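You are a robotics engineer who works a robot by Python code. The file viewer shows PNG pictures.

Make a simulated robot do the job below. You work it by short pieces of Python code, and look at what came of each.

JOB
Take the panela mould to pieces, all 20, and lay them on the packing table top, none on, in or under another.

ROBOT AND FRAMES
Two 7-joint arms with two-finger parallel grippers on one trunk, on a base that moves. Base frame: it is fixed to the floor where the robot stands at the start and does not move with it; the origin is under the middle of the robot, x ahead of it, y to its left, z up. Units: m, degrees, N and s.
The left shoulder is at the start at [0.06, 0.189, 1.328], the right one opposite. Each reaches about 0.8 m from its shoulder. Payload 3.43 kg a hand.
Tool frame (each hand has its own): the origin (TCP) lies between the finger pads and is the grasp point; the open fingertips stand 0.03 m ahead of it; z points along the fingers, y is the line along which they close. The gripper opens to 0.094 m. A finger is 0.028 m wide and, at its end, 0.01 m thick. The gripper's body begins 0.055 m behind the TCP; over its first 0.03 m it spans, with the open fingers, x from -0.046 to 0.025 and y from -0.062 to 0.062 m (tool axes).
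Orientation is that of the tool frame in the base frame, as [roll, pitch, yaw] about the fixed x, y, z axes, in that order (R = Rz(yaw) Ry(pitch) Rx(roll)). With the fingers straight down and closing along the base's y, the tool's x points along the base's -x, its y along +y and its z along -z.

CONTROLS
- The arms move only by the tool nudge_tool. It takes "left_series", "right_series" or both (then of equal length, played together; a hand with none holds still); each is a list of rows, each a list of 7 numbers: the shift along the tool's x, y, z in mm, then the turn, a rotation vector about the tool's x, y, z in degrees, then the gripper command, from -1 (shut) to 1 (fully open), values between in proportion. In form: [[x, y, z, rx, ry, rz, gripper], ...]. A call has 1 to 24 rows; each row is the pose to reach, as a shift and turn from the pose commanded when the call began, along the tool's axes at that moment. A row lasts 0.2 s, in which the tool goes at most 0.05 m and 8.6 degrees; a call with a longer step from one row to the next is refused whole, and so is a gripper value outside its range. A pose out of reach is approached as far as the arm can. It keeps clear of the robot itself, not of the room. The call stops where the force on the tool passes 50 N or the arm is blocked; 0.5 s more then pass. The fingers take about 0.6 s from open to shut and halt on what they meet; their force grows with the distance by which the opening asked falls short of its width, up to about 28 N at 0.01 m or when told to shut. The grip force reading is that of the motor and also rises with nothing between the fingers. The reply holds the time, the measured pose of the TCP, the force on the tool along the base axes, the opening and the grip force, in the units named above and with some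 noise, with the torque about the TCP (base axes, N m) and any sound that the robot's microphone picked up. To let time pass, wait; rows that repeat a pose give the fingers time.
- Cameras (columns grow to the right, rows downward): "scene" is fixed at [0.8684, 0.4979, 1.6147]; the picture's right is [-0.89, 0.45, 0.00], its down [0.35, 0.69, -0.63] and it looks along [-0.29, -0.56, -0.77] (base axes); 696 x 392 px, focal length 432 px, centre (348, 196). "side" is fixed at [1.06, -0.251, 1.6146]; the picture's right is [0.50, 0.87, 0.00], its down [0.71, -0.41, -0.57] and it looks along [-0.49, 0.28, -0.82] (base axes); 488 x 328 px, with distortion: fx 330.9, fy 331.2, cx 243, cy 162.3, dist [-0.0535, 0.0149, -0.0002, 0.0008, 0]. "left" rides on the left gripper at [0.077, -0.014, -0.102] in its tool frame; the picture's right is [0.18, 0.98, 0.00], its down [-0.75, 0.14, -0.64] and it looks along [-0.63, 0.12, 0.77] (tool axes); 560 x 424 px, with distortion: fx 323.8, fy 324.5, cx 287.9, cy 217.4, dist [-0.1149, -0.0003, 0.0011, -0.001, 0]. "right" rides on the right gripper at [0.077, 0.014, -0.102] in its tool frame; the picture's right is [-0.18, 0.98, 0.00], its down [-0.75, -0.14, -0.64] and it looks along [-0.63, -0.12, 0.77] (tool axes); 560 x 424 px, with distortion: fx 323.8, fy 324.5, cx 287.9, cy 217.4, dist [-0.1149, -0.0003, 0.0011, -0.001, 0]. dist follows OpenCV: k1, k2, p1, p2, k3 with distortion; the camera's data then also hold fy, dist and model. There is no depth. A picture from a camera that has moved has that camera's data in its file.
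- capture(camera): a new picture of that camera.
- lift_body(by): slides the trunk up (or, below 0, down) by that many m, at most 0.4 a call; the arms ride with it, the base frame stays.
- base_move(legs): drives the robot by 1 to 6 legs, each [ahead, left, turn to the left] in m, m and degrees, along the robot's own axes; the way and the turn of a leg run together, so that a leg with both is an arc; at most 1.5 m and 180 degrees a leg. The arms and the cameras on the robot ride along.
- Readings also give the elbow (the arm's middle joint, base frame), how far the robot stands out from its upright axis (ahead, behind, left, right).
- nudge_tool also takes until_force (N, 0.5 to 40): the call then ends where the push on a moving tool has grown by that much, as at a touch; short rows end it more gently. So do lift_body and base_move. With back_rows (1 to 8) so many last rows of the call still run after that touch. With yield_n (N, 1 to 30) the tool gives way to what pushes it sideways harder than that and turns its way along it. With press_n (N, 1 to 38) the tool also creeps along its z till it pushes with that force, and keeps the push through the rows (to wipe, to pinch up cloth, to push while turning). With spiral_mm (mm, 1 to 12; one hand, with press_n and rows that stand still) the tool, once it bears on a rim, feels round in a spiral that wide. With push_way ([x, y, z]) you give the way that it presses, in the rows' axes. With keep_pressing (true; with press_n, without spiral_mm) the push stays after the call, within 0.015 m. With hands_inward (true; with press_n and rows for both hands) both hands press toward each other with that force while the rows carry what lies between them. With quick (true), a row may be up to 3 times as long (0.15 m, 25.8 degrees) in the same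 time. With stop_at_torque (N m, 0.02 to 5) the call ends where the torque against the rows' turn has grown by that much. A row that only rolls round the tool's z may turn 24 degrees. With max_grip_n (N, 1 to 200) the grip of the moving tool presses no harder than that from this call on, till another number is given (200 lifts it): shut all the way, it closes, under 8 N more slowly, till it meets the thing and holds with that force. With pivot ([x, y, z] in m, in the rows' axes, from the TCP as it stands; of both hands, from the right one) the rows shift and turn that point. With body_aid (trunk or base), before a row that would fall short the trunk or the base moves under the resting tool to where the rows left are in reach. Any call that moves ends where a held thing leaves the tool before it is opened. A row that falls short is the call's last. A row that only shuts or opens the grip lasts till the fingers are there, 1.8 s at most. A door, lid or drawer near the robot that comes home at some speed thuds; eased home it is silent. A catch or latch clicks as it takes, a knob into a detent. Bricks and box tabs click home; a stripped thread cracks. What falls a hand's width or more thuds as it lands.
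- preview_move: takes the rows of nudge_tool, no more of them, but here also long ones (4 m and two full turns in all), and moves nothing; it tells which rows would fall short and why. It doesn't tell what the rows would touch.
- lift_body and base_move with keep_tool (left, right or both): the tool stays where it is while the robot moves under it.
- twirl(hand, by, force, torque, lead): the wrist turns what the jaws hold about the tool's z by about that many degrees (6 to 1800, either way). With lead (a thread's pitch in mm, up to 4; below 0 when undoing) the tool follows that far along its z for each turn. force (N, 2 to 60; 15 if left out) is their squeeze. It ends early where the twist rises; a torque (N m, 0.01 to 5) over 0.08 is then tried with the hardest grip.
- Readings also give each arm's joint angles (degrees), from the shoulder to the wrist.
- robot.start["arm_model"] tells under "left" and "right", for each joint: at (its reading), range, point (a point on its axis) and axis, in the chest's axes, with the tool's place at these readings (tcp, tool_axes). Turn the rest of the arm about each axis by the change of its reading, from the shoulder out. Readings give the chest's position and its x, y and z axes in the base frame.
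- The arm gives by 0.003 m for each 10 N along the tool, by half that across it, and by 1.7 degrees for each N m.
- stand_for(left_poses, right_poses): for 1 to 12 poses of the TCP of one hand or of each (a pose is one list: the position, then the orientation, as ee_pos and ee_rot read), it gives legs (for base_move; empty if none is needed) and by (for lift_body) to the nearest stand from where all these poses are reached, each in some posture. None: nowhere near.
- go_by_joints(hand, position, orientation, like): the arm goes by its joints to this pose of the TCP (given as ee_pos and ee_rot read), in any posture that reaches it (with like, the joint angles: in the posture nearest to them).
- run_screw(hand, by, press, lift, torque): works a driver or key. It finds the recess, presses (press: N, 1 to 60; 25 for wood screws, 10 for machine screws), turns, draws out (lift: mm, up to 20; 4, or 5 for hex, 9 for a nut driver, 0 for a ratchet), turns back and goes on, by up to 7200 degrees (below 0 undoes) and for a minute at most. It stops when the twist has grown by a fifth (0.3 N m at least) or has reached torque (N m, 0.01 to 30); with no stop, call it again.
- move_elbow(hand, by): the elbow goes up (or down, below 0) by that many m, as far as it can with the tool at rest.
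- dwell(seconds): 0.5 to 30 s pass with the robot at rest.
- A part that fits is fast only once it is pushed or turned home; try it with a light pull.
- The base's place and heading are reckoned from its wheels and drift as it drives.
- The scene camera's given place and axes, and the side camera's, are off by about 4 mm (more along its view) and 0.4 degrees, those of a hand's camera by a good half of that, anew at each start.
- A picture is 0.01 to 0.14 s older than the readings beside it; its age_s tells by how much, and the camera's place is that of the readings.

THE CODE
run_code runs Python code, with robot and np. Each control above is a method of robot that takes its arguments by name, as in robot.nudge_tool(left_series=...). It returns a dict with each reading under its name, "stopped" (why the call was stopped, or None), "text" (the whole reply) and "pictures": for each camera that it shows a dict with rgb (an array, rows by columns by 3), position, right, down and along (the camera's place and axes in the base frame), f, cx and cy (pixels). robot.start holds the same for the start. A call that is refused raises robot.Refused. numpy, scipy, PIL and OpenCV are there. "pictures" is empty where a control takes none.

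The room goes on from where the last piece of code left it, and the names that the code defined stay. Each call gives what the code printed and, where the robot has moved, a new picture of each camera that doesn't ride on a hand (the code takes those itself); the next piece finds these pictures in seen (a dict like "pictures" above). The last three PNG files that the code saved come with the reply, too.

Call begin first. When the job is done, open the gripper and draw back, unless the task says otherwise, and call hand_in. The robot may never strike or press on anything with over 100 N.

Request:
begin()

```text
The code runs in /workdir/runs/start0.
time: 0.0
left_ee_pos: [0.4534, 0.2546, 1.0356]
left_ee_rot: [-180.0, -0.1, -180.0]
left_ft_force: [0.6, 0.3, -0.3]
left_moment: [-0.02, 0.01, -0.01]
left_grip_width: 0.0941
left_grasp_force: 0.1
left_joint angles: [9.7, 40.9, 25.7, 91.3, 0.0, 22.1, -9.7]
left_elbow: [0.32, 0.2349, 1.4784]
right_ee_pos: [0.3203, -0.1408, 1.1263]
right_ee_rot: [180.0, -0.1, -180.0]
right_ft_force: [0.6, 0.2, -0.5]
right_moment: [-0.04, -0.03, 0.01]
right_grip_width: 0.0941
right_grasp_force: 0.0
right_joint angles: [-10.4, 12.3, 26.4, 126.5, 0.0, 14.8, 10.4]
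right_elbow: [0.2165, -0.1612, 1.5831]
trunk travel left (down, up): [-0.9, 0.09]
robot x, y, heading: [0.0009, 0.0052, -0.0]
stands out: [0.5, 0.23, 0.318, 0.265]
chest position: [0.0015, -0.0006, 1.3273]
chest axes: [[1.0, 0.0, -0.0016], [0.0, 1.0, -0.0004], [0.0016, 0.0004, 1.0]]
at 0 s; pictures: scene, side
```

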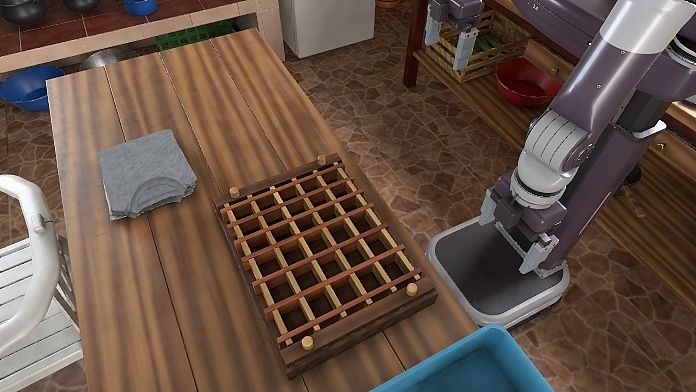

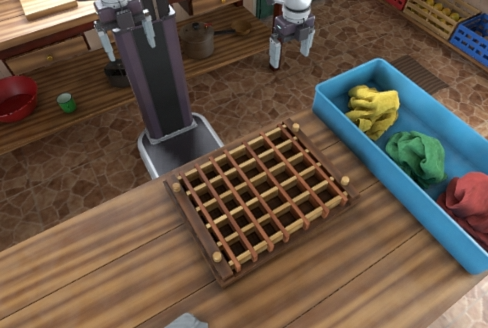

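```python
import cv2
from PIL import Image
print(robot.start.keys())
print(robot.start['arm_model'])
def save(name, rgb, s=1, crop=None):
    im=Image.fromarray(np.asarray(rgb).astype(np.uint8))
    if crop: im=im.crop(crop)
    if s!=1: im=im.resize((int(im.width*s),int(im.height*s)),Image.BICUBIC)
    im.save(name)
P=robot.start['pictures']
for k,v in P.items():
    print(k,{a:b for a,b in v.items() if a!='rgb'})
save('a.png',P['scene']['rgb'],4,(190,130,460,392))
save('b.png',P['side']['rgb'],4,(140,100,380,310))
l=robot.capture(camera='left'); r=robot.capture(camera='right')
print(l['text'])
save('c.png',np.hstack([l['pictures']['left']['rgb'],r['pictures']['right']['rgb']]),1.5)
```

```text
dict_keys(['stopped', 'text', 'time', 'left_ee_pos', 'left_ee_rot', 'left_ft_force', 'left_moment', 'left_grip_width', 'left_grasp_force', 'left_joint angles', 'left_elbow', 'right_ee_pos', 'right_ee_rot', 'right_ft_force', 'right_moment', 'right_grip_width', 'right_grasp_force', 'right_joint angles', 'right_elbow', 'trunk travel left (down, up)', 'robot x, y, heading', 'stands out', 'chest position', 'chest axes', 'pictures', 'arm_model'])
{'left': {'at': [9.67, 40.93, 25.73, 91.25, 0.01, 22.06, -9.68], 'range': [[-129.0, 129.0], [-18.0, 155.0], [-26.0, 95.0], [2.0, 147.0], [-164.0, 164.0], [-115.0, 55.0], [-172.0, 172.0]], 'point': [[0.058, 0.1884, -0.0994], [0.0578, 0.1883, 0.0006], [0.1602, 0.2058, 0.1207], [0.3173, 0.2326, 0.152], [0.3812, 0.2434, 0.085], [0.4497, 0.2551, -0.0853], [0.4499, 0.2552, -0.1553]], 'axis': [[-0.0016, -0.0004, 1.0], [-0.168, 0.9858, 0.0001], [-0.168, 0.9858, 0.0001], [-0.168, 0.9858, 0.0001], [-0.3723, -0.0635, 0.9259], [-0.1682, 0.9858, 0.0], [-0.0022, -0.0004, 1.0]], 'slides': [False, False, False, False, False, False, False], 'tcp': [0.4501, 0.2552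, -0.2903], 'tool_axes': [[-1.0, 0.0, -0.0022], [0.0, 1.0, 0.0004], [0.0022, 0.0004, -1.0]]}, 'right': {'at': [-10.39, 12.3, 26.39, 126.52, -0.03, 14.76, 10.42], 'range': [[-129.0, 129.0], [-18.0, 155.0], [-26.0, 95.0], [2.0, 147.0], [-164.0, 164.0], [-115.0, 55.0], [-172.0, 172.0]], 'point': [[0.058, -0.1893, -0.0996], [0.0578, -0.1893, 0.0004], [0.0909, -0.1833, 0.1556], [0.2149, -0.1605, 0.258], [0.2698, -0.1505, 0.1833], [0.3162, -0.1419, 0.0055], [0.3164, -0.1419, -0.0645]], 'axis': [[0.0016, 0.0004, -1.0], [-0.1804, 0.9836, 0.0001], [-0.1804, 0.9836, 0.0001], [-0.1804, 0.9836, 0.0001], [0.2526, 0.0464, -0.9665], [-0.1809, 0.9835, -0.0001], [0.0022, 0.0003, -1.0]], 'slides': [False, False, False, False, False, False, False], 'tcp': [0.3167, -0.1419, -0.1995], 'tool_axes': [[-1.0, -0.0001, -0.0022], [-0.0001, 1.0, 0.0003], [0.0022, 0.0003, -1.0]]}}
scene {'position': array([0.8684, 0.4979, 1.6147]), 'right': array([-0.8907,  0.4545,  0.    ]), 'down': array([ 0.3521,  0.69  , -0.6324]), 'along': array([-0.2874, -0.5633, -0.7747]), 'f': 432.3, 'cx': 348.0, 'cy': 196.0, 'age_s': 0.028}
right {'position': array([ 0.2428, -0.1264,  1.2283]), 'right': array([1.839e-01, 9.829e-01, 4.000e-04]), 'down': array([ 0.7536, -0.1412,  0.6419]), 'along': array([ 0.6311, -0.1177, -0.7667]), 'f': 323.8, 'cx': 287.9, 'cy': 217.4, 'fy': 324.5, 'dist': array([-0.1149, -0.0003,  0.0011, -0.001 ,  0.    ]), 'model': 'radial', 'age_s': 0.022}
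left {'position': array([0.3773, 0.2429, 1.1373]), 'right': array([-0.1835,  0.983 , -0.    ]), 'down': array([0.7535, 0.1407, 0.6421]), 'along': array([ 0.6313,  0.1178, -0.7665]), 'f': 323.8, 'cx': 287.9, 'cy': 217.4, 'fy': 324.5, 'dist': array([-0.1149, -0.0003,  0.0011, -0.001 ,  0.    ]), 'model': 'radial', 'age_s': 0.035}
side {'position': array([ 1.06  , -0.251 ,  1.6146]), 'right': array([0.4988, 0.8667, 0.    ]), 'down': array([ 0.7133, -0.4105, -0.568 ]), 'along': array([-0.4923,  0.2834, -0.823 ]), 'f': 330.9, 'cx': 243.0, 'cy': 162.3, 'fy': 331.2, 'dist': array([-0.0535,  0.0149, -0.0002,  0.0008,  0.    ]), 'model': 'radial', 'age_s': 0.027}
taken
at 0 s; pictures: a.png, b.png, c.png
```

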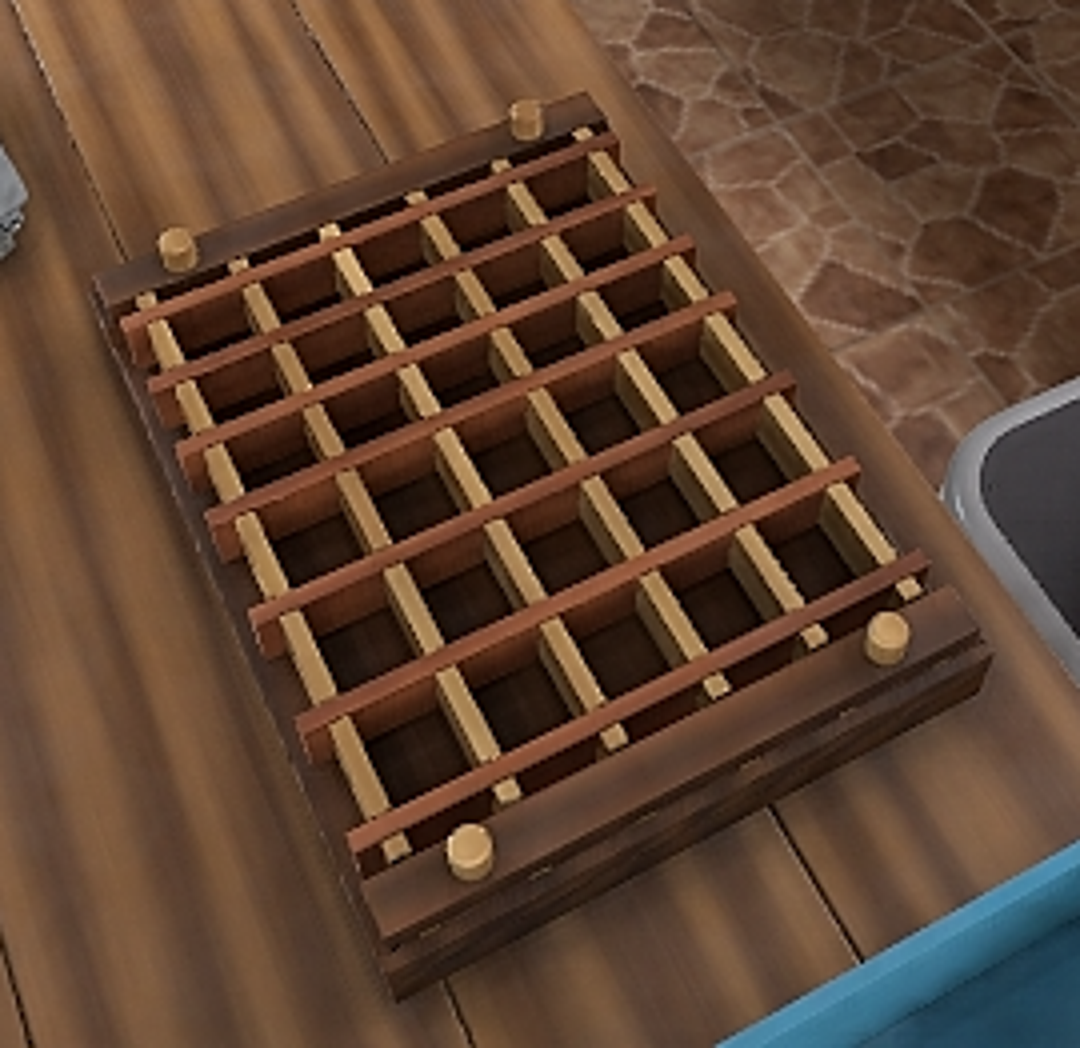

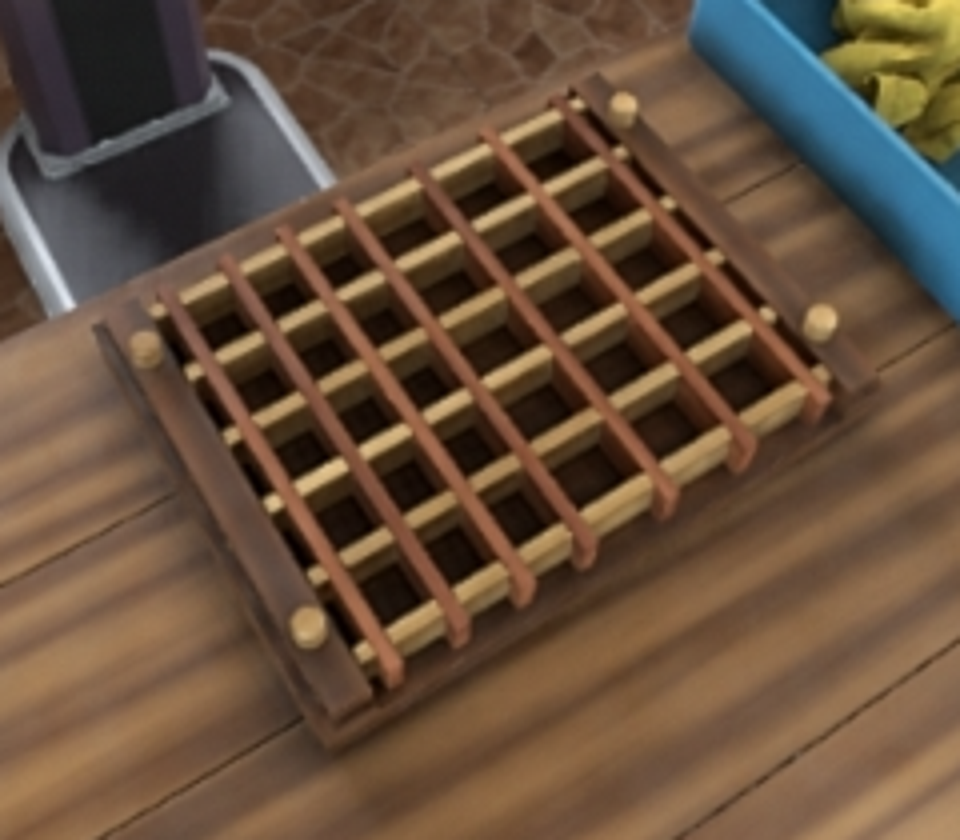

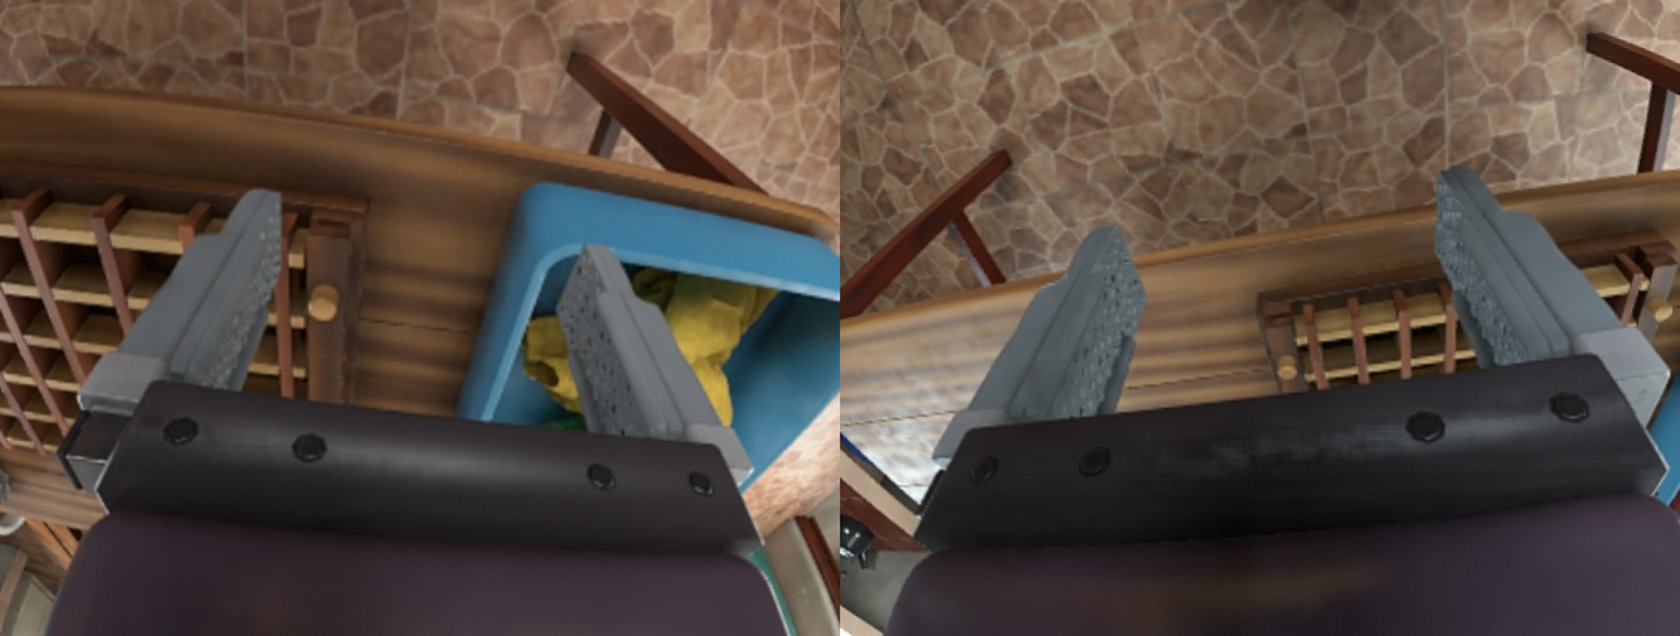

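```python
from scipy.spatial.transform import Rotation as Rot
def K(c): return np.array([[c['f'],0,c['cx']],[0,c.get('fy',c['f']),c['cy']],[0,0,1.]])
def D(c): return np.array(c.get('dist',np.zeros(5)),float)
def Rc(c): return np.array([c['right'],c['down'],c['along']],float)
def ray(c,uv):
    p=cv2.undistortPointsIter(np.array([[uv]],float),K(c),D(c),None,None,(cv2.TERM_CRITERIA_COUNT|cv2.TERM_CRITERIA_EPS,50,1e-9))[0,0]
    d=Rc(c).T@np.array([p[0],p[1],1.]); return np.array(c['position'],float),d/np.linalg.norm(d)
def onz(c,uv,z):
    o,d=ray(c,uv); return o+d*(z-o[2])/d[2]
def proj(c,X):
    X=np.atleast_2d(np.array(X,float)); Y=(X-np.array(c['position']))@Rc(c).T
    return cv2.projectPoints(Y.reshape(-1,1,3),np.zeros(3),np.zeros(3),K(c),D(c))[0].reshape(-1,2)
def tri(*obs):
    A=np.zeros((3,3));b=np.zeros(3);rs=[]
    for c,uv in obs:
        o,d=ray(c,uv);M=np.eye(3)-np.outer(d,d);A+=M;b+=M@o;rs.append((o,M))
    X=np.linalg.solve(A,b)
    return X,[np.linalg.norm(M@(X-o)) for o,M in rs]
np.set_printoptions(precision=4,suppress=True,linewidth=150)
sc=P['scene'];sd=P['side']
A=lambda x,y:(190+x/4-.5,130+y/4-.5)
B=lambda x,y:(140+x/4-.5,100+y/4-.5)
for n,a,b in [('peg nR',A(527,113),B(146,343)),('peg fR',A(177,242),B(309,624)),('peg nL',A(888,630),B(624,104)),('peg fL',A(470,845),B(821,319)),
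  ('base fR top',A(92,280),B(330,742)),('base fL top',A(390,975),B(880,380)),('slat0 far',A(125,322),B(393,665)),('slat6 far',A(352,838),B(820,398)),('slat0 near',A(613,137),B(163,291)),('slat6 near',A(922,556),B(556,98))]:
    print(n,tri((sc,a),(sd,b)))
def ortho(c,z,x0,x1,y0,y1,res=0.001):
    xs=np.arange(x1,x0,-res);ys=np.arange(y1,y0,-res)
    X,Y=np.meshgrid(xs,ys,indexing='ij')
    pts=np.stack([X.ravel(),Y.ravel(),np.full(X.size,z)],1)
    Yc=(pts-np.array(c['position']))@Rc(c).T
    xn=Yc[:,0]/Yc[:,2];yn=Yc[:,1]/Yc[:,2];r2=xn**2+yn**2;d=D(c)
    f=1+d[0]*r2+d[1]*r2**2
    u=(xn*f+2*d[2]*xn*yn+d[3]*(r2+2*xn**2))*c['f']+c['cx'];v=(yn*f+2*d[3]*xn*yn+d[2]*(r2+2*yn**2))*c.get('fy',c['f'])+c['cy']
    bad=(Yc[:,2]<=0)|(r2>2.2);u[bad]=-10
    return cv2.remap(np.ascontiguousarray(c['rgb']).astype(np.uint8),u.reshape(X.shape).astype(np.float32),v.reshape(X.shape).astype(np.float32),cv2.INTER_CUBIC)
def grid(im,x0,x1,y0,y1,res,step=0.1):
    im=im.copy()
    for x in np.arange(np.ceil(x0/step)*step,x1,step):
        r=int(round((x1-x)/res));ov=im.copy();cv2.line(ov,(0,r),(im.shape[1],r),(0,255,255),1);im=cv2.addWeighted(im,.65,ov,.35,0);cv2.putText(im,'%.2f'%x,(2,r-2),0,.4,(255,255,0),1)
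    for y in np.arange(np.ceil(y0/step)*step,y1,step):
        r=int(round((y1-y)/res));ov=im.copy();cv2.line(ov,(r,0),(r,im.shape[0]),(0,255,255),1);im=cv2.addWeighted(im,.65,ov,.35,0);cv2.putText(im,'%.2f'%y,(r+2,12),0,.4,(255,255,0),1)
    return im
```

```text
peg nR (array([ 0.5918, -0.1822,  0.8675]), [np.float64(0.0026624640363987298), np.float64(0.0026624640363985008)])
peg fR (array([ 0.8116, -0.1764,  0.8703]), [np.float64(0.001578686253689123), np.float64(0.001578686253689093)])
peg nL (array([0.5811, 0.2074, 0.8683]), [np.float64(0.0041904679997095025), np.float64(0.004190467999709573)])
peg fL (array([0.8003, 0.213 , 0.8694]), [np.float64(0.003969737278933621), np.float64(0.003969737278933433)])
base fR top (array([ 0.8651, -0.1957,  0.8411]), [np.float64(0.002140409116040618), np.float64(0.002140409116040726)])
base fL top (array([0.8491, 0.237 , 0.8375]), [np.float64(0.006546383784510739), np.float64(0.00654638378451077)])
slat0 far (array([ 0.8534, -0.1444,  0.8587]), [np.float64(0.001963582442129838), np.float64(0.001963582442129995)])
slat6 far (array([0.8437, 0.1813, 0.8573]), [np.float64(0.005126836038079468), np.float64(0.005126836038079735)])
slat0 near (array([ 0.5486, -0.1542,  0.8515]), [np.float64(0.0020229703815241875), np.float64(0.0020229703815241883)])
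slat6 near (array([0.5395, 0.1751, 0.8533]), [np.float64(0.003068025427532753), np.float64(0.0030680254275327647)])
at 0 s; pictures: none, as the robot has not moved
```

```python
ext=(0.35,1.45,-1.1,0.9)
for n,c in [('a.png',sc),('b.png',sd)]:
    save(n,grid(ortho(c,0.80,*ext,res=0.0015),*ext,0.0015))
save('c.png',sc['rgb'],2)
```

```text
at 0 s; pictures: a.png, b.png, c.png
```

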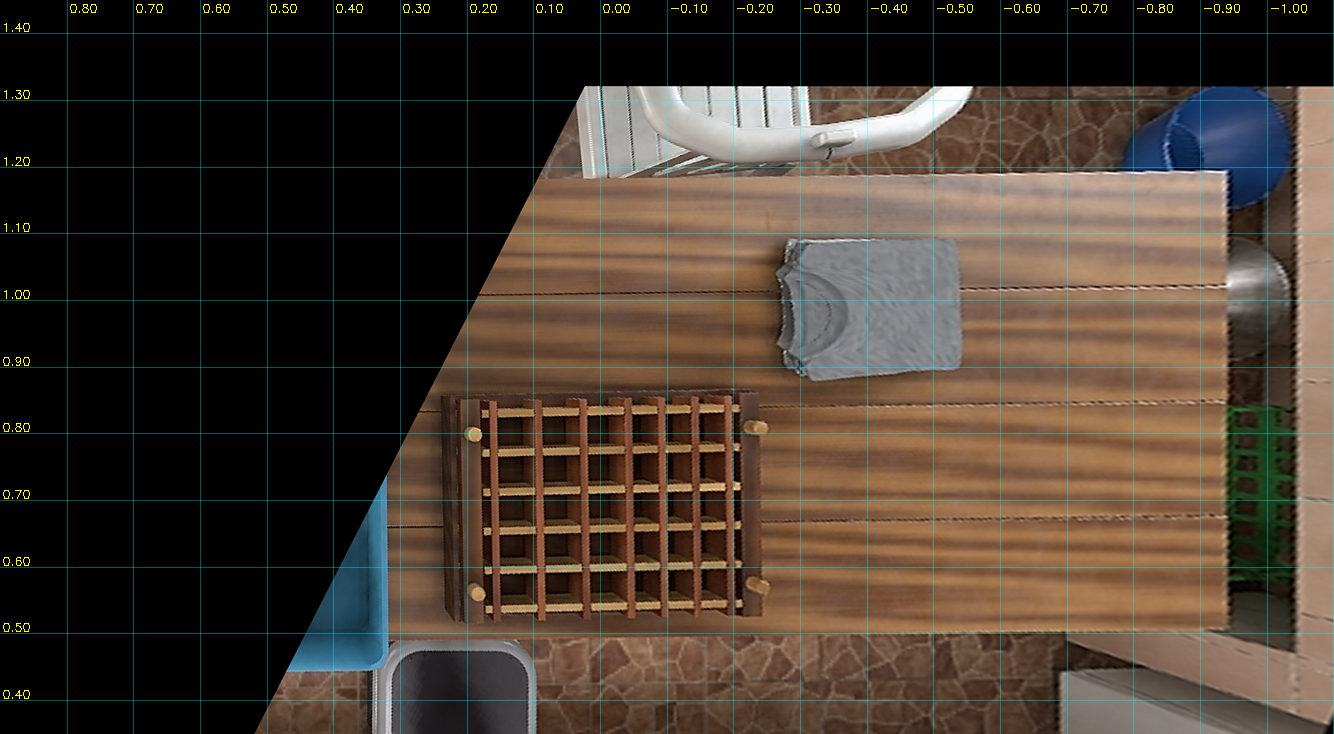

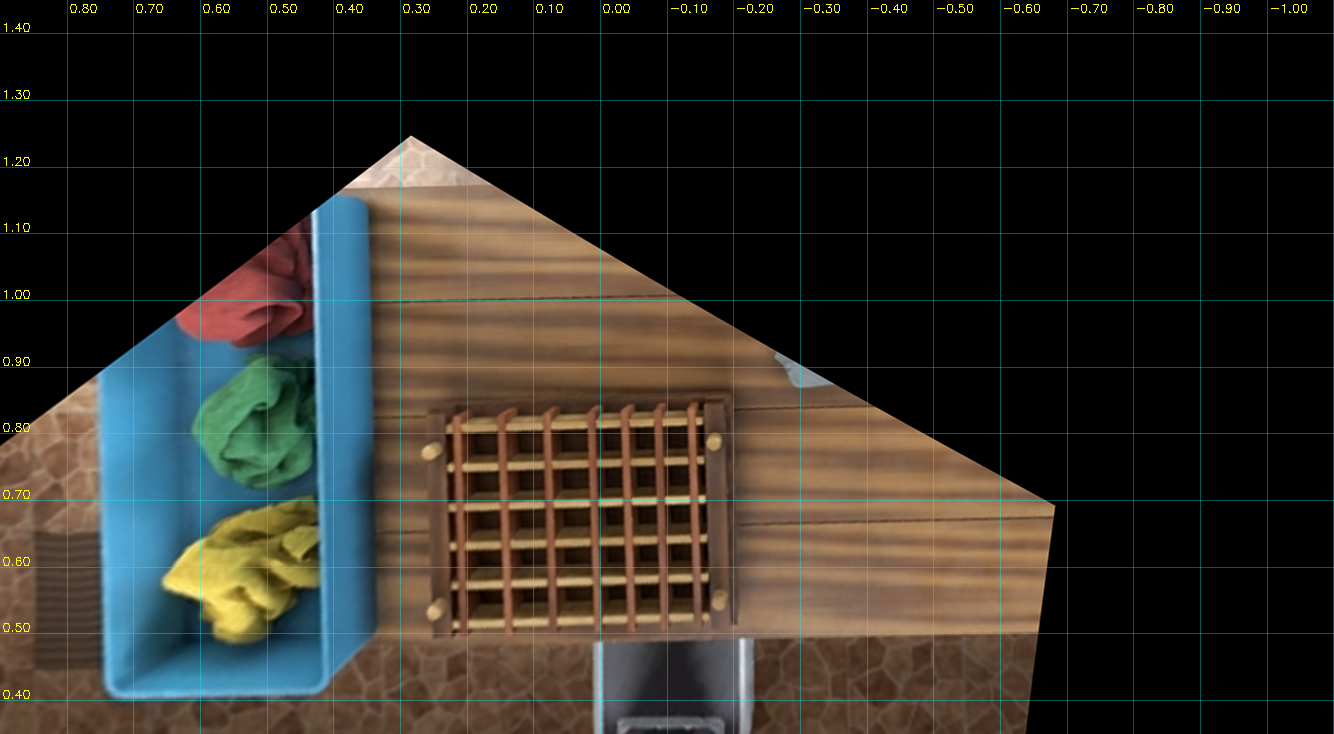

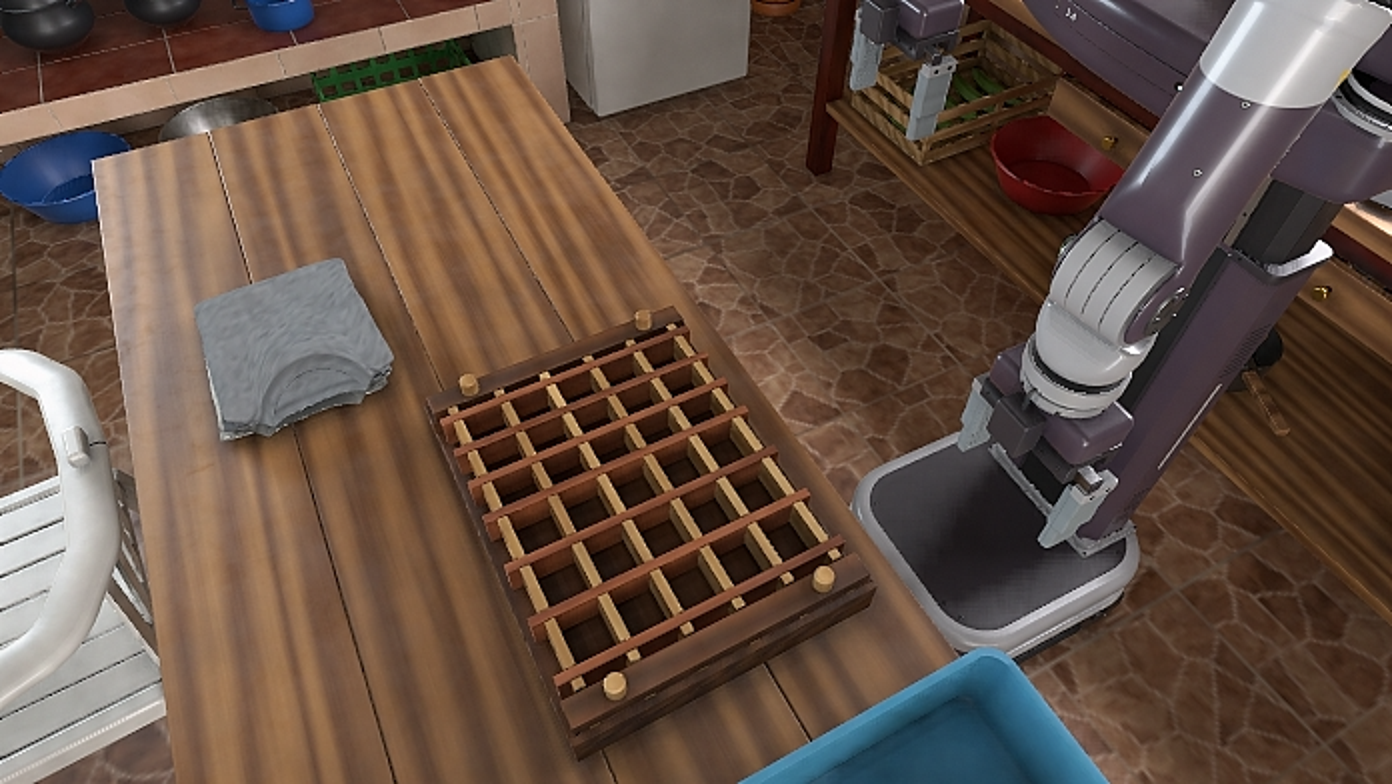

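```python
S={'r':robot.start}
G={'left':1.0,'right':1.0}
def upd(r):
    if 'left_ee_pos' in r: S['r']=r
    return r
def pose(h):
    r=S['r']; return np.array(r[h+'_ee_pos'],float),Rot.from_euler('xyz',r[h+'_ee_rot'],degrees=True)
def Rdown(yaw=0,pitch=0,roll=0):
    # yaw about base z; pitch>0: fingers lean toward the hand's forward; roll about the hand's forward axis
    return Rot.from_euler('z',yaw,degrees=True)*Rot.from_euler('y',-pitch,degrees=True)*Rot.from_euler('x',roll,degrees=True)*Rot.from_matrix(np.diag([-1.,1,-1]))
def gv(w): return float(np.clip(w/0.094*2-1,-1,1))
def st(h):
    r=S['r']; print(h,'t',r['time'],'pos',np.array(r[h+'_ee_pos']),'rot',np.array(r[h+'_ee_rot']),'F',r[h+'_ft_force'],'M',r[h+'_moment'],'w',r[h+'_grip_width'],'gf',r[h+'_grasp_force'],'stop',r['stopped'])
def rows_to(h,p,R,g,v,w,hold=0):
    p0,R0=pose(h)
    p=p0 if p is None else np.array(p,float); R=R0 if R is None else R
    d=R0.inv().apply(p-p0)*1000; rv=(R0.inv()*R).as_rotvec(degrees=True)
    n=int(max(1,np.ceil(np.linalg.norm(d)/v),np.ceil(np.linalg.norm(rv)/w)))
    return [list(d*k/n)+list(rv*k/n)+[g] for k in list(range(1,n+1))+[n]*hold]
def move(h,p=None,R=None,g=None,v=35,w=7,hold=0,quiet=False,**kw):
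    if g is not None: G[h]=g
    p0,R0=pose(h)
    p=p0 if p is None else np.array(p,float); R=R0 if R is None else R
    while True:
        rows=rows_to(h,p,R,G[h],v,w,hold)
        last=len(rows)<=24
        r=upd(robot.nudge_tool(**{h+'_series':[[float(x) for x in q] for q in rows[:24]]},**kw))
        if last or r['stopped']: break
    e=np.linalg.norm(pose(h)[0]-p)
    if not quiet or r['stopped'] or e>0.004: st(h)
    if e>0.004 and not r['stopped']: print('  short by',e)
    extra=[l for l in r['text'].split('\n') if any(k in l.lower() for k in ['sound','short','heard','slip','left the'])]
    if extra: print('  ',extra)
    return r
def grip(h,wd,n=1,**kw):
    G[h]=gv(wd)
    r=upd(robot.nudge_tool(**{h+'_series':[[0,0,0,0,0,0,G[h]]]*n},**kw)); return r
def cap(c):
    r=robot.capture(camera=c); return r['pictures'][c]
print(Rdown().as_euler('xyz',degrees=True),Rdown(0,20).apply([0,0,1]))
for ps in [[[0.81,-0.18,0.85,180,0,180],[0.59,-0.18,0.85,180,0,180],[0.7,-0.5,0.83,180,0,180],[0.7,0.0,0.95,180,0,180]],[[0.7,0.2,0.85,180,0,180],[0.7,-0.5,0.83,180,0,180]],[[1.05,0.0,0.83,180,0,180]]]:
    print(robot.stand_for(right_poses=ps))
for uv in [(427,250),(480,322),(567,280),(520,275),(545,272)]: print(onz(sc,uv,0.2),onz(sc,uv,0.3))
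print(tri((sc,(427,250)),(sd,(140,150))))
```

```text
[180.   0. 180.] [ 0.342   0.     -0.9397]
{'stopped': None, 'text': 'legs: [[0.375, -0.075, 0.0]]\nby: 0.0', 'legs': [[0.375, -0.075, 0.0]], 'by': 0.0, 'pictures': {}}
{'stopped': None, 'text': 'legs: [[0.375, 0.0, 0.0]]\nby: -0.2', 'legs': [[0.375, 0.0, 0.0]], 'by': -0.2, 'pictures': {}}
{'stopped': None, 'text': 'legs: [[0.525, 0.15, 0.0]]\nby: -0.2', 'legs': [[0.525, 0.15, 0.0]], 'by': -0.2, 'pictures': {}}
[ 0.1953 -0.1551  0.2   ] [ 0.2429 -0.1089  0.3   ]
[0.1946 0.1683 0.2   ] [0.2423 0.1916 0.3   ]
[-0.1879  0.1843  0.2   ] [-0.1133  0.2065  0.3   ]
[-0.0492  0.0905  0.2   ] [0.0157 0.1193 0.3   ]
[-0.1399  0.1228  0.2   ] [-0.0686  0.1493  0.3   ]
(array([ 0.1793, -0.1517,  0.4049]), [np.float64(0.12153434913180135), np.float64(0.12153434913180139)])
at 0 s; pictures: scene, side
```

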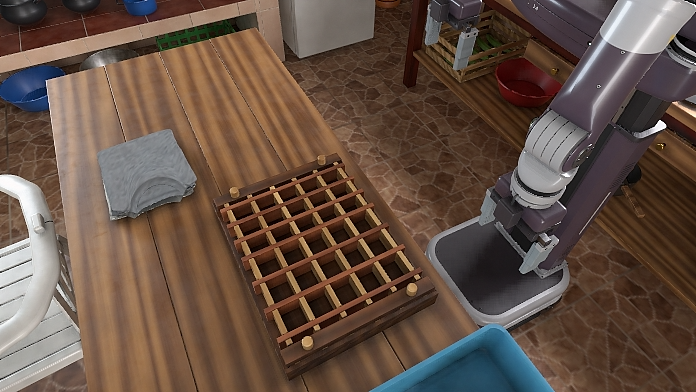

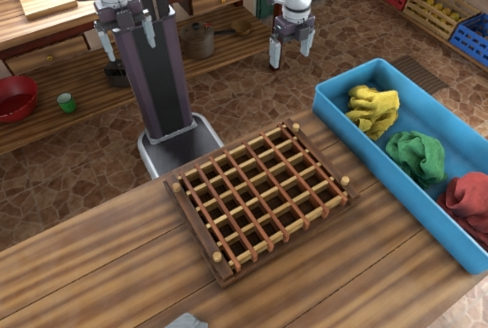

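```python
move('left',[0.33,0.22,1.15],Rdown())
r=upd(robot.base_move(legs=[[0.34,0,0]],until_force=15)); print(r['text'])
```

```text
left t 1.5 pos [0.3291 0.2213 1.1506] rot [180.    0.2 180. ] F [0.2, -0.2, 0.9] M [0.0, 0.02, 0.0] w 0.0941 gf 0.1 stop None
time: 8.6
left_ee_pos: [0.6622, 0.2215, 1.1502]
left_ee_rot: [-180.0, -0.2, 179.8]
left_ft_force: [-0.3, -0.7, 0.0]
left_moment: [-0.01, -0.02, 0.0]
left_grip_width: 0.0941
left_grasp_force: 0.1
left_joint angles: [7.1, 7.0, 28.2, 123.4, 0.0, 21.5, -7.1]
left_elbow: [0.5339, 0.2051, 1.5969]
right_ee_pos: [0.6527, -0.1418, 1.1272]
right_ee_rot: [180.0, -0.1, 179.9]
right_ft_force: [0.7, 0.0, 1.0]
right_moment: [-0.03, 0.02, 0.0]
right_grip_width: 0.0941
right_grasp_force: 0.0
right_joint angles: [-10.4, 12.4, 26.4, 126.4, -0.1, 14.9, 10.4]
right_elbow: [0.5513, -0.1615, 1.5847]
trunk travel left (down, up): [-0.9, 0.09]
robot x, y, heading: [0.3359, -0.0027, -0.3]
stands out: [0.376, 0.246, 0.284, 0.265]
chest position: [0.3339, 0.0009, 1.3281]
chest axes: [[1.0, -0.0027, -0.001], [0.0027, 1.0, -0.0002], [0.001, 0.0002, 1.0]]
at 9 s; pictures: scene, side
```

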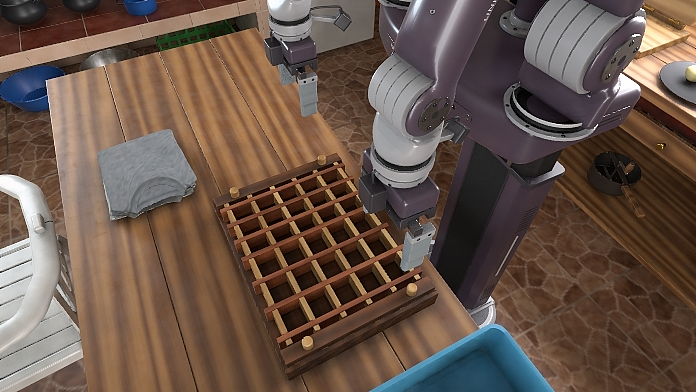

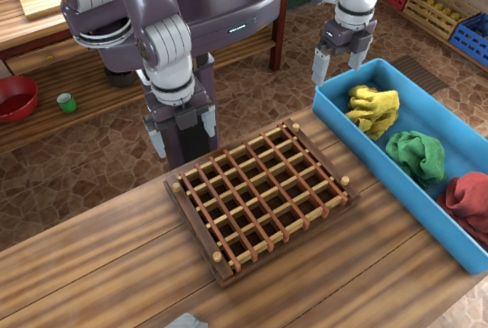

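```python
r=upd(robot.lift_body(by=-0.08)); st('right')
move('left',[0.60,0.36,1.12],Rdown(30))
move('right',[0.66,-0.15,1.02],Rdown(0,-20))
c1=cap('right'); save('a.png',c1['rgb'],2)
move('right',[0.66,0.0,1.05],Rdown(0,-20))
c2=cap('right'); save('b.png',c2['rgb'],2)
print(S['r']['text'])
```

```text
right t 10.2 pos [ 0.6521 -0.1416  1.0477] rot [180.   -0.1 179.9] F [1.1, -0.3, -0.4] M [0.04, -0.04, 0.02] w 0.0941 gf 0.0 stop None
left t 12.3 pos [0.6003 0.3604 1.1197] rot [ 180.     0.1 -150.3] F [-0.2, -0.4, -0.3] M [0.02, -0.02, 0.0] w 0.0941 gf 0.1 stop None
right t 13.5 pos [ 0.6603 -0.151   1.0198] rot [180.  -20.  179.9] F [-0.2, 0.3, 0.3] M [-0.03, 0.01, 0.02] w 0.0941 gf 0.0 stop None
right t 15.5 pos [ 0.6602 -0.0016  1.0493] rot [-179.9  -20.   179.9] F [-0.4, -0.5, 0.0] M [0.0, 0.01, 0.01] w 0.0941 gf 0.1 stop None
time: 15.5
left_ee_pos: [0.5997, 0.3607, 1.1188]
left_ee_rot: [180.0, 0.1, -150.2]
left_ft_force: [0.1, -0.4, 1.0]
left_moment: [-0.01, 0.01, -0.02]
left_grip_width: 0.0941
left_grasp_force: 0.0
left_joint angles: [39.8, 0.2, 23.7, 124.9, 0.1, 31.0, -9.9]
left_elbow: [0.4691, 0.2517, 1.5422]
right_ee_pos: [0.6602, -0.0016, 1.0493]
right_ee_rot: [-179.9, -20.0, 179.9]
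right_ft_force: [-0.4, -0.5, 0.0]
right_moment: [0.0, 0.01, 0.01]
right_grip_width: 0.0941
right_grasp_force: 0.1
right_joint angles: [-29.1, 31.1, 17.4, 102.7, 13.2, 47.0, 18.7]
right_elbow: [0.5896, -0.0783, 1.4652]
right joints allow a turn about the tool's z of: [150.0, -190.0]
trunk travel left (down, up): [-0.82, 0.17]
robot x, y, heading: [0.3358, -0.0027, -0.2]
stands out: [0.452, 0.246, 0.422, 0.277]
chest position: [0.3355, 0.0012, 1.2469]
chest axes: [[1.0, -0.0026, -0.001], [0.0026, 1.0, -0.0012], [0.001, 0.0012, 1.0]]
at 16 s; pictures: scene, side, a.png, b.png
```

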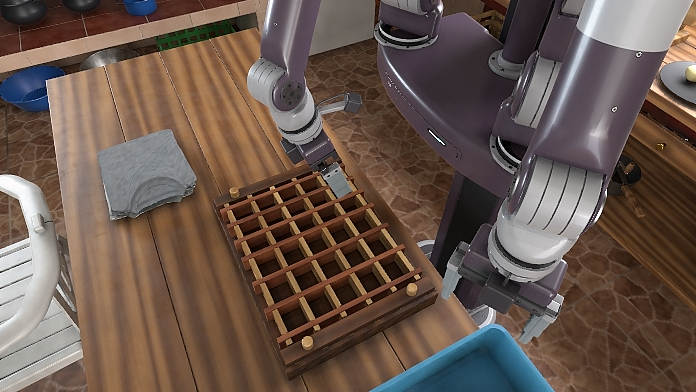

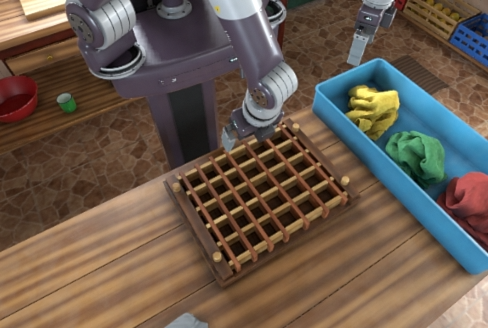

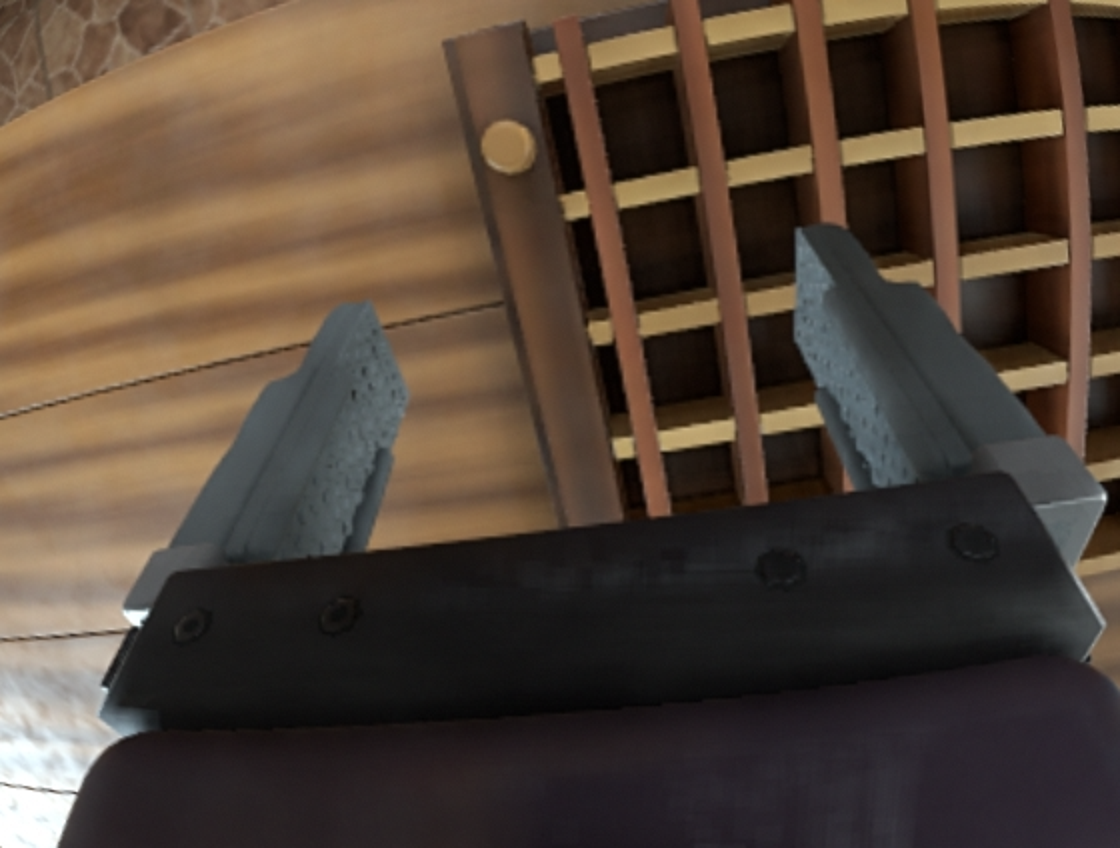

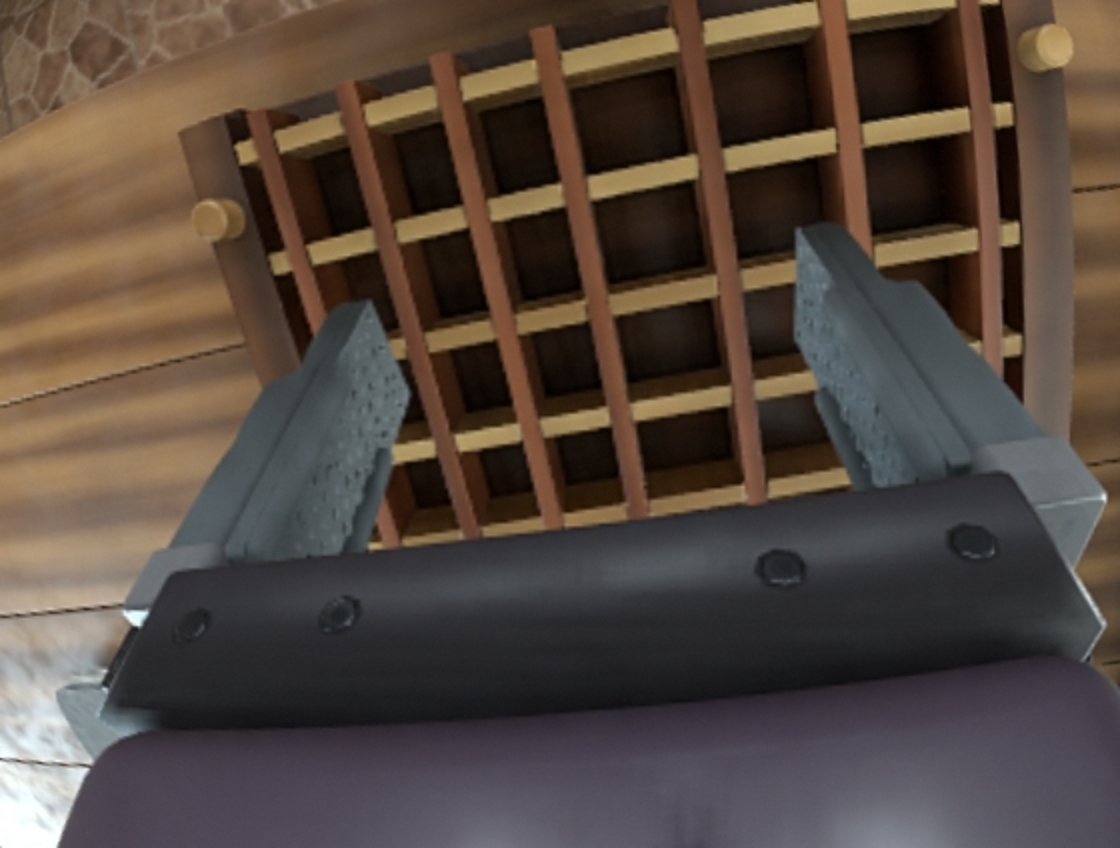

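```python
move('right',[0.80,-0.10,1.0],Rdown(0,-20))
c3=cap('right'); save('a.png',c3['rgb'],2)
move('right',[0.66,-0.33,0.98],Rdown(80,10))
move('right',[0.66,-0.33,0.90],Rdown(90,25))
c4=cap('right'); save('b.png',c4['rgb'],2)
move('right',[0.57,-0.27,0.90],Rdown(70,15))
c5=cap('right'); save('c.png',c5['rgb'],2)
```

```text
right t 18.0 pos [ 0.779  -0.0842  1.0068] rot [ 180.   -20.  -179.7] F [0.2, 0.0, 0.0] M [-0.02, 0.03, -0.05] w 0.0941 gf 0.1 stop None
  short by 0.027145533702618557
   ['right hand out of reach, approached as far as the arm can: row 6 (row 6: joint 6 at its end (1 is at the shoulder); short by 0.026 m and 0.0 degrees)']
right t 21.7 pos [ 0.6592 -0.3285  0.9794] rot [180.   10.2 -99.8] F [-0.6, 0.6, -0.1] M [-0.04, -0.02, -0.02] w 0.0941 gf 0.1 stop None
right t 22.8 pos [ 0.6607 -0.3319  0.9004] rot [179.7  25.1 -90.3] F [1.2, 0.4, 1.2] M [0.01, 0.04, -0.01] w 0.0941 gf 0.1 stop None
right t 24.1 pos [ 0.571  -0.2679  0.8991] rot [-179.6   14.7 -110.2] F [0.3, 0.0, -0.1] M [0.05, -0.01, -0.01] w 0.0941 gf 0.0 stop None
at 24 s; pictures: scene, side, a.png, b.png, c.png
```

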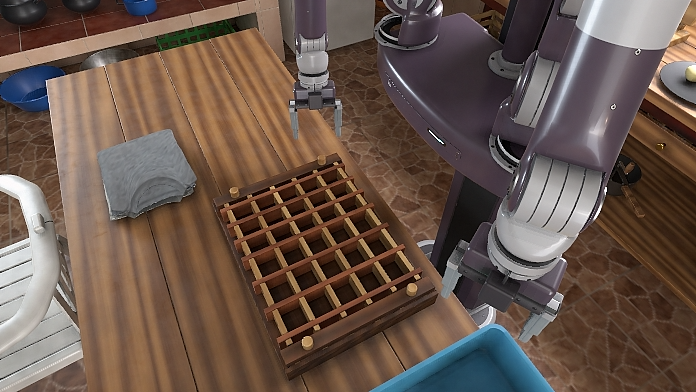

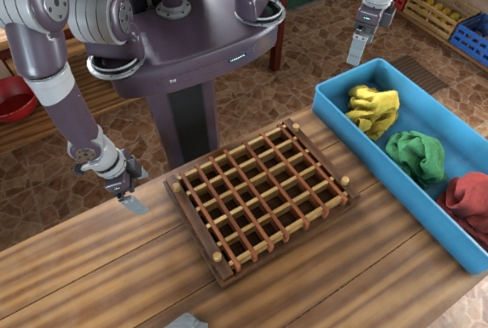

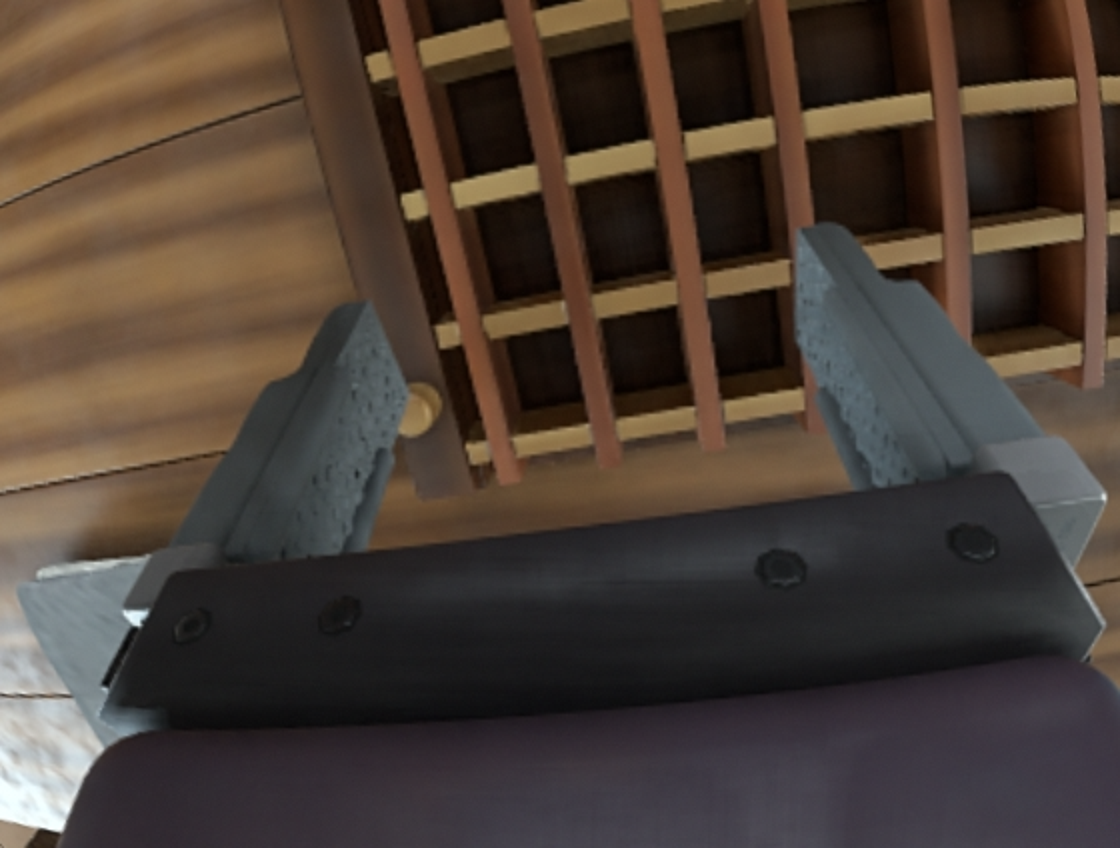

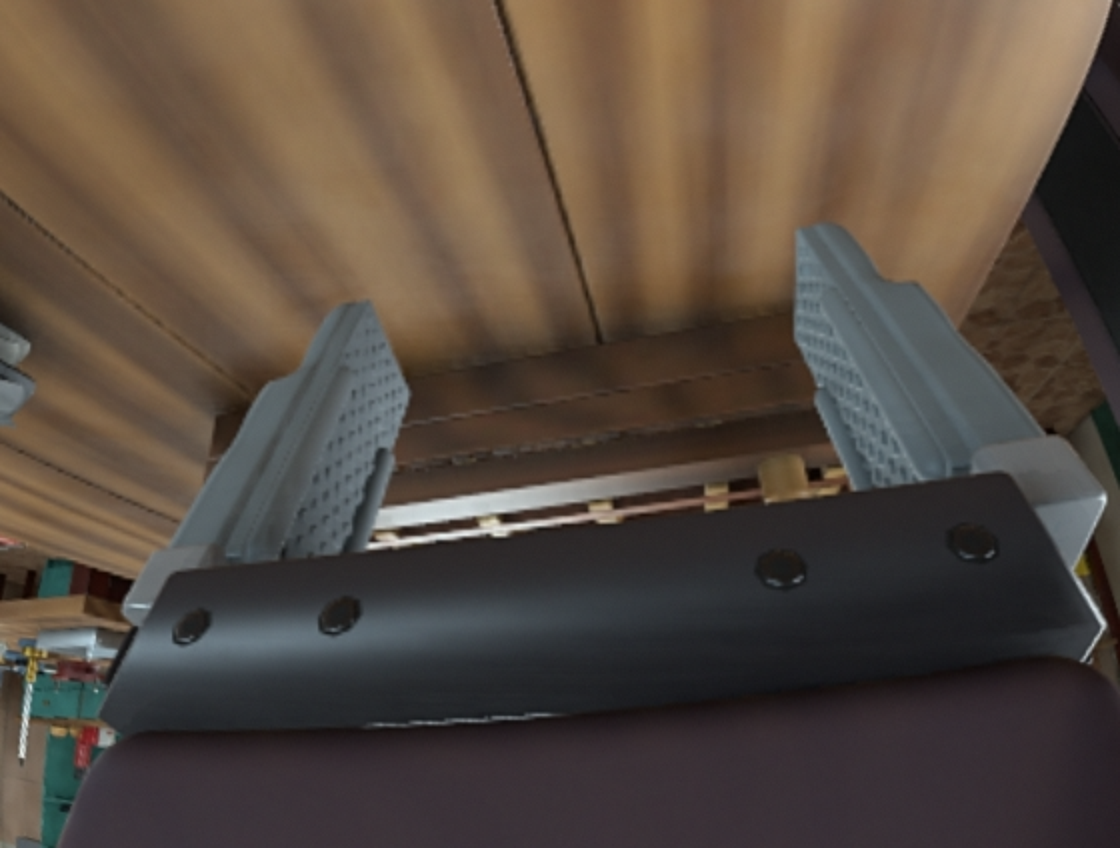

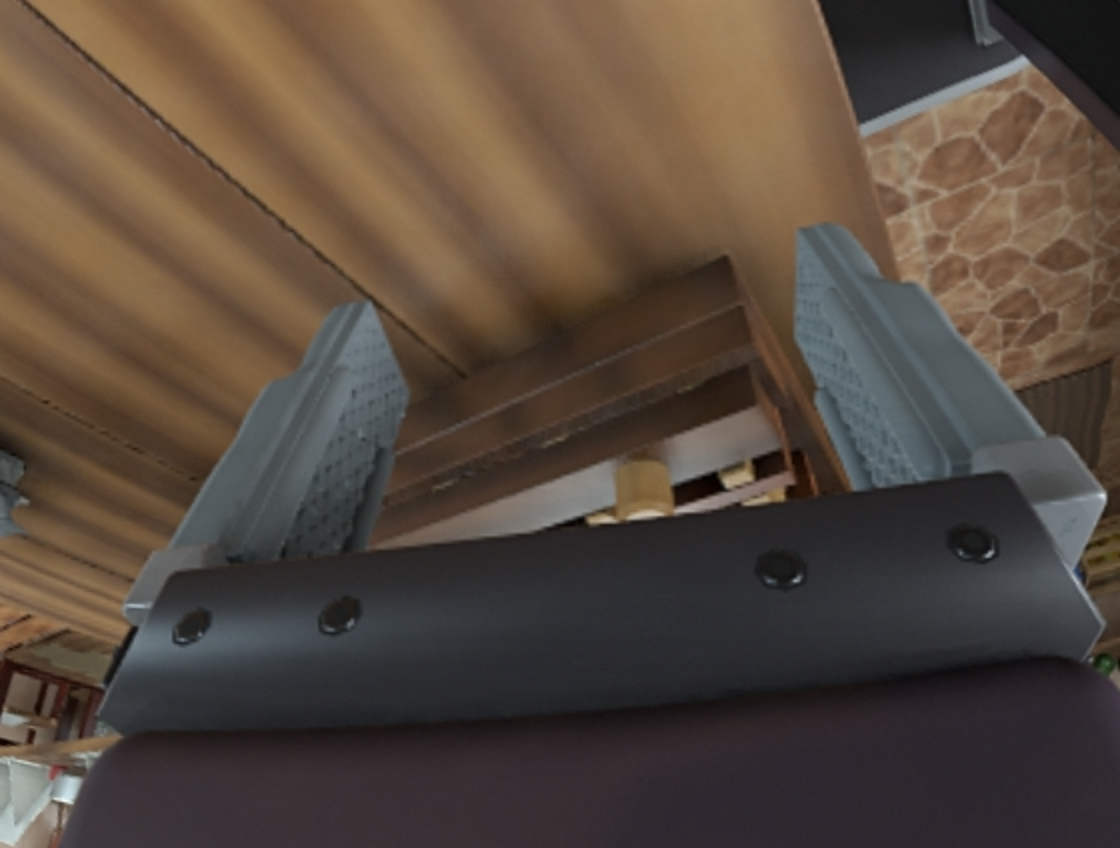

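```python
H=lambda x,y:(x/2-.5,y/2-.5)
print('peg',tri((c1,H(508,147)),(c2,H(210,220))))
print('slat0 end',tri((c1,H(567,20)),(c2,H(257,112))))
print('bar outer',tri((c1,H(456,38)),(c2,H(179,132)),(c5,H(757,406))))
print('bar inner',tri((c1,H(525,23)),(c2,H(228,114)),(c5,H(778,448))))
print('long1 end',tri((c1,H(563,208)),(c2,H(270,265))))
print('long2 end',tri((c1,H(590,335)),(c3,H(368,70))))
for uv in [(727,255),(743,303),(751,343),(748,363),(757,406)]:
    print(uv,ray(c5,H(*uv)))
ext=(0.5,0.9,-0.26,0.27)
for n,c in [('a.png',c1),('b.png',c2),('c.png',c3)]:
    save(n,grid(ortho(c,0.855,*ext,res=0.0005),*ext,0.0005,0.05))
```

```text
peg (array([ 0.5948, -0.176 ,  0.878 ]), [np.float64(0.0003257721081466726), np.float64(0.00032577210814669656)])
slat0 end (array([ 0.5508, -0.1458,  0.8635]), [np.float64(2.2933987291227463e-05), np.float64(2.2933987291216407e-05)])
bar outer (array([ 0.5478, -0.1913,  0.8595]), [np.float64(0.0005590258757855317), np.float64(0.0002887736727285868), np.float64(0.0003264532187877262)])
bar inner (array([ 0.5478, -0.163 ,  0.859 ]), [np.float64(0.0005734899034907181), np.float64(0.0010613052990611246), np.float64(0.0014374878143229802)])
long1 end (array([ 0.6212, -0.1606,  0.8632]), [np.float64(0.00031084676466189195), np.float64(0.00031084676466175995)])
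long2 end (array([ 0.6751, -0.158 ,  0.8658]), [np.float64(0.000563685508519381), np.float64(0.0005636855085194468)])
(727, 255) (array([ 0.5214, -0.3566,  0.9795]), array([ 0.091 ,  0.6533, -0.7516]))
(743, 303) (array([ 0.5214, -0.3566,  0.9795]), array([ 0.0954,  0.7071, -0.7006]))
(751, 343) (array([ 0.5214, -0.3566,  0.9795]), array([ 0.1056,  0.747 , -0.6564]))
(748, 363) (array([ 0.5214, -0.3566,  0.9795]), array([ 0.12  ,  0.7629, -0.6353]))
(757, 406) (array([ 0.5214, -0.3566,  0.9795]), array([ 0.1294,  0.8019, -0.5833]))
at 24 s; pictures: a.png, b.png, c.png
```

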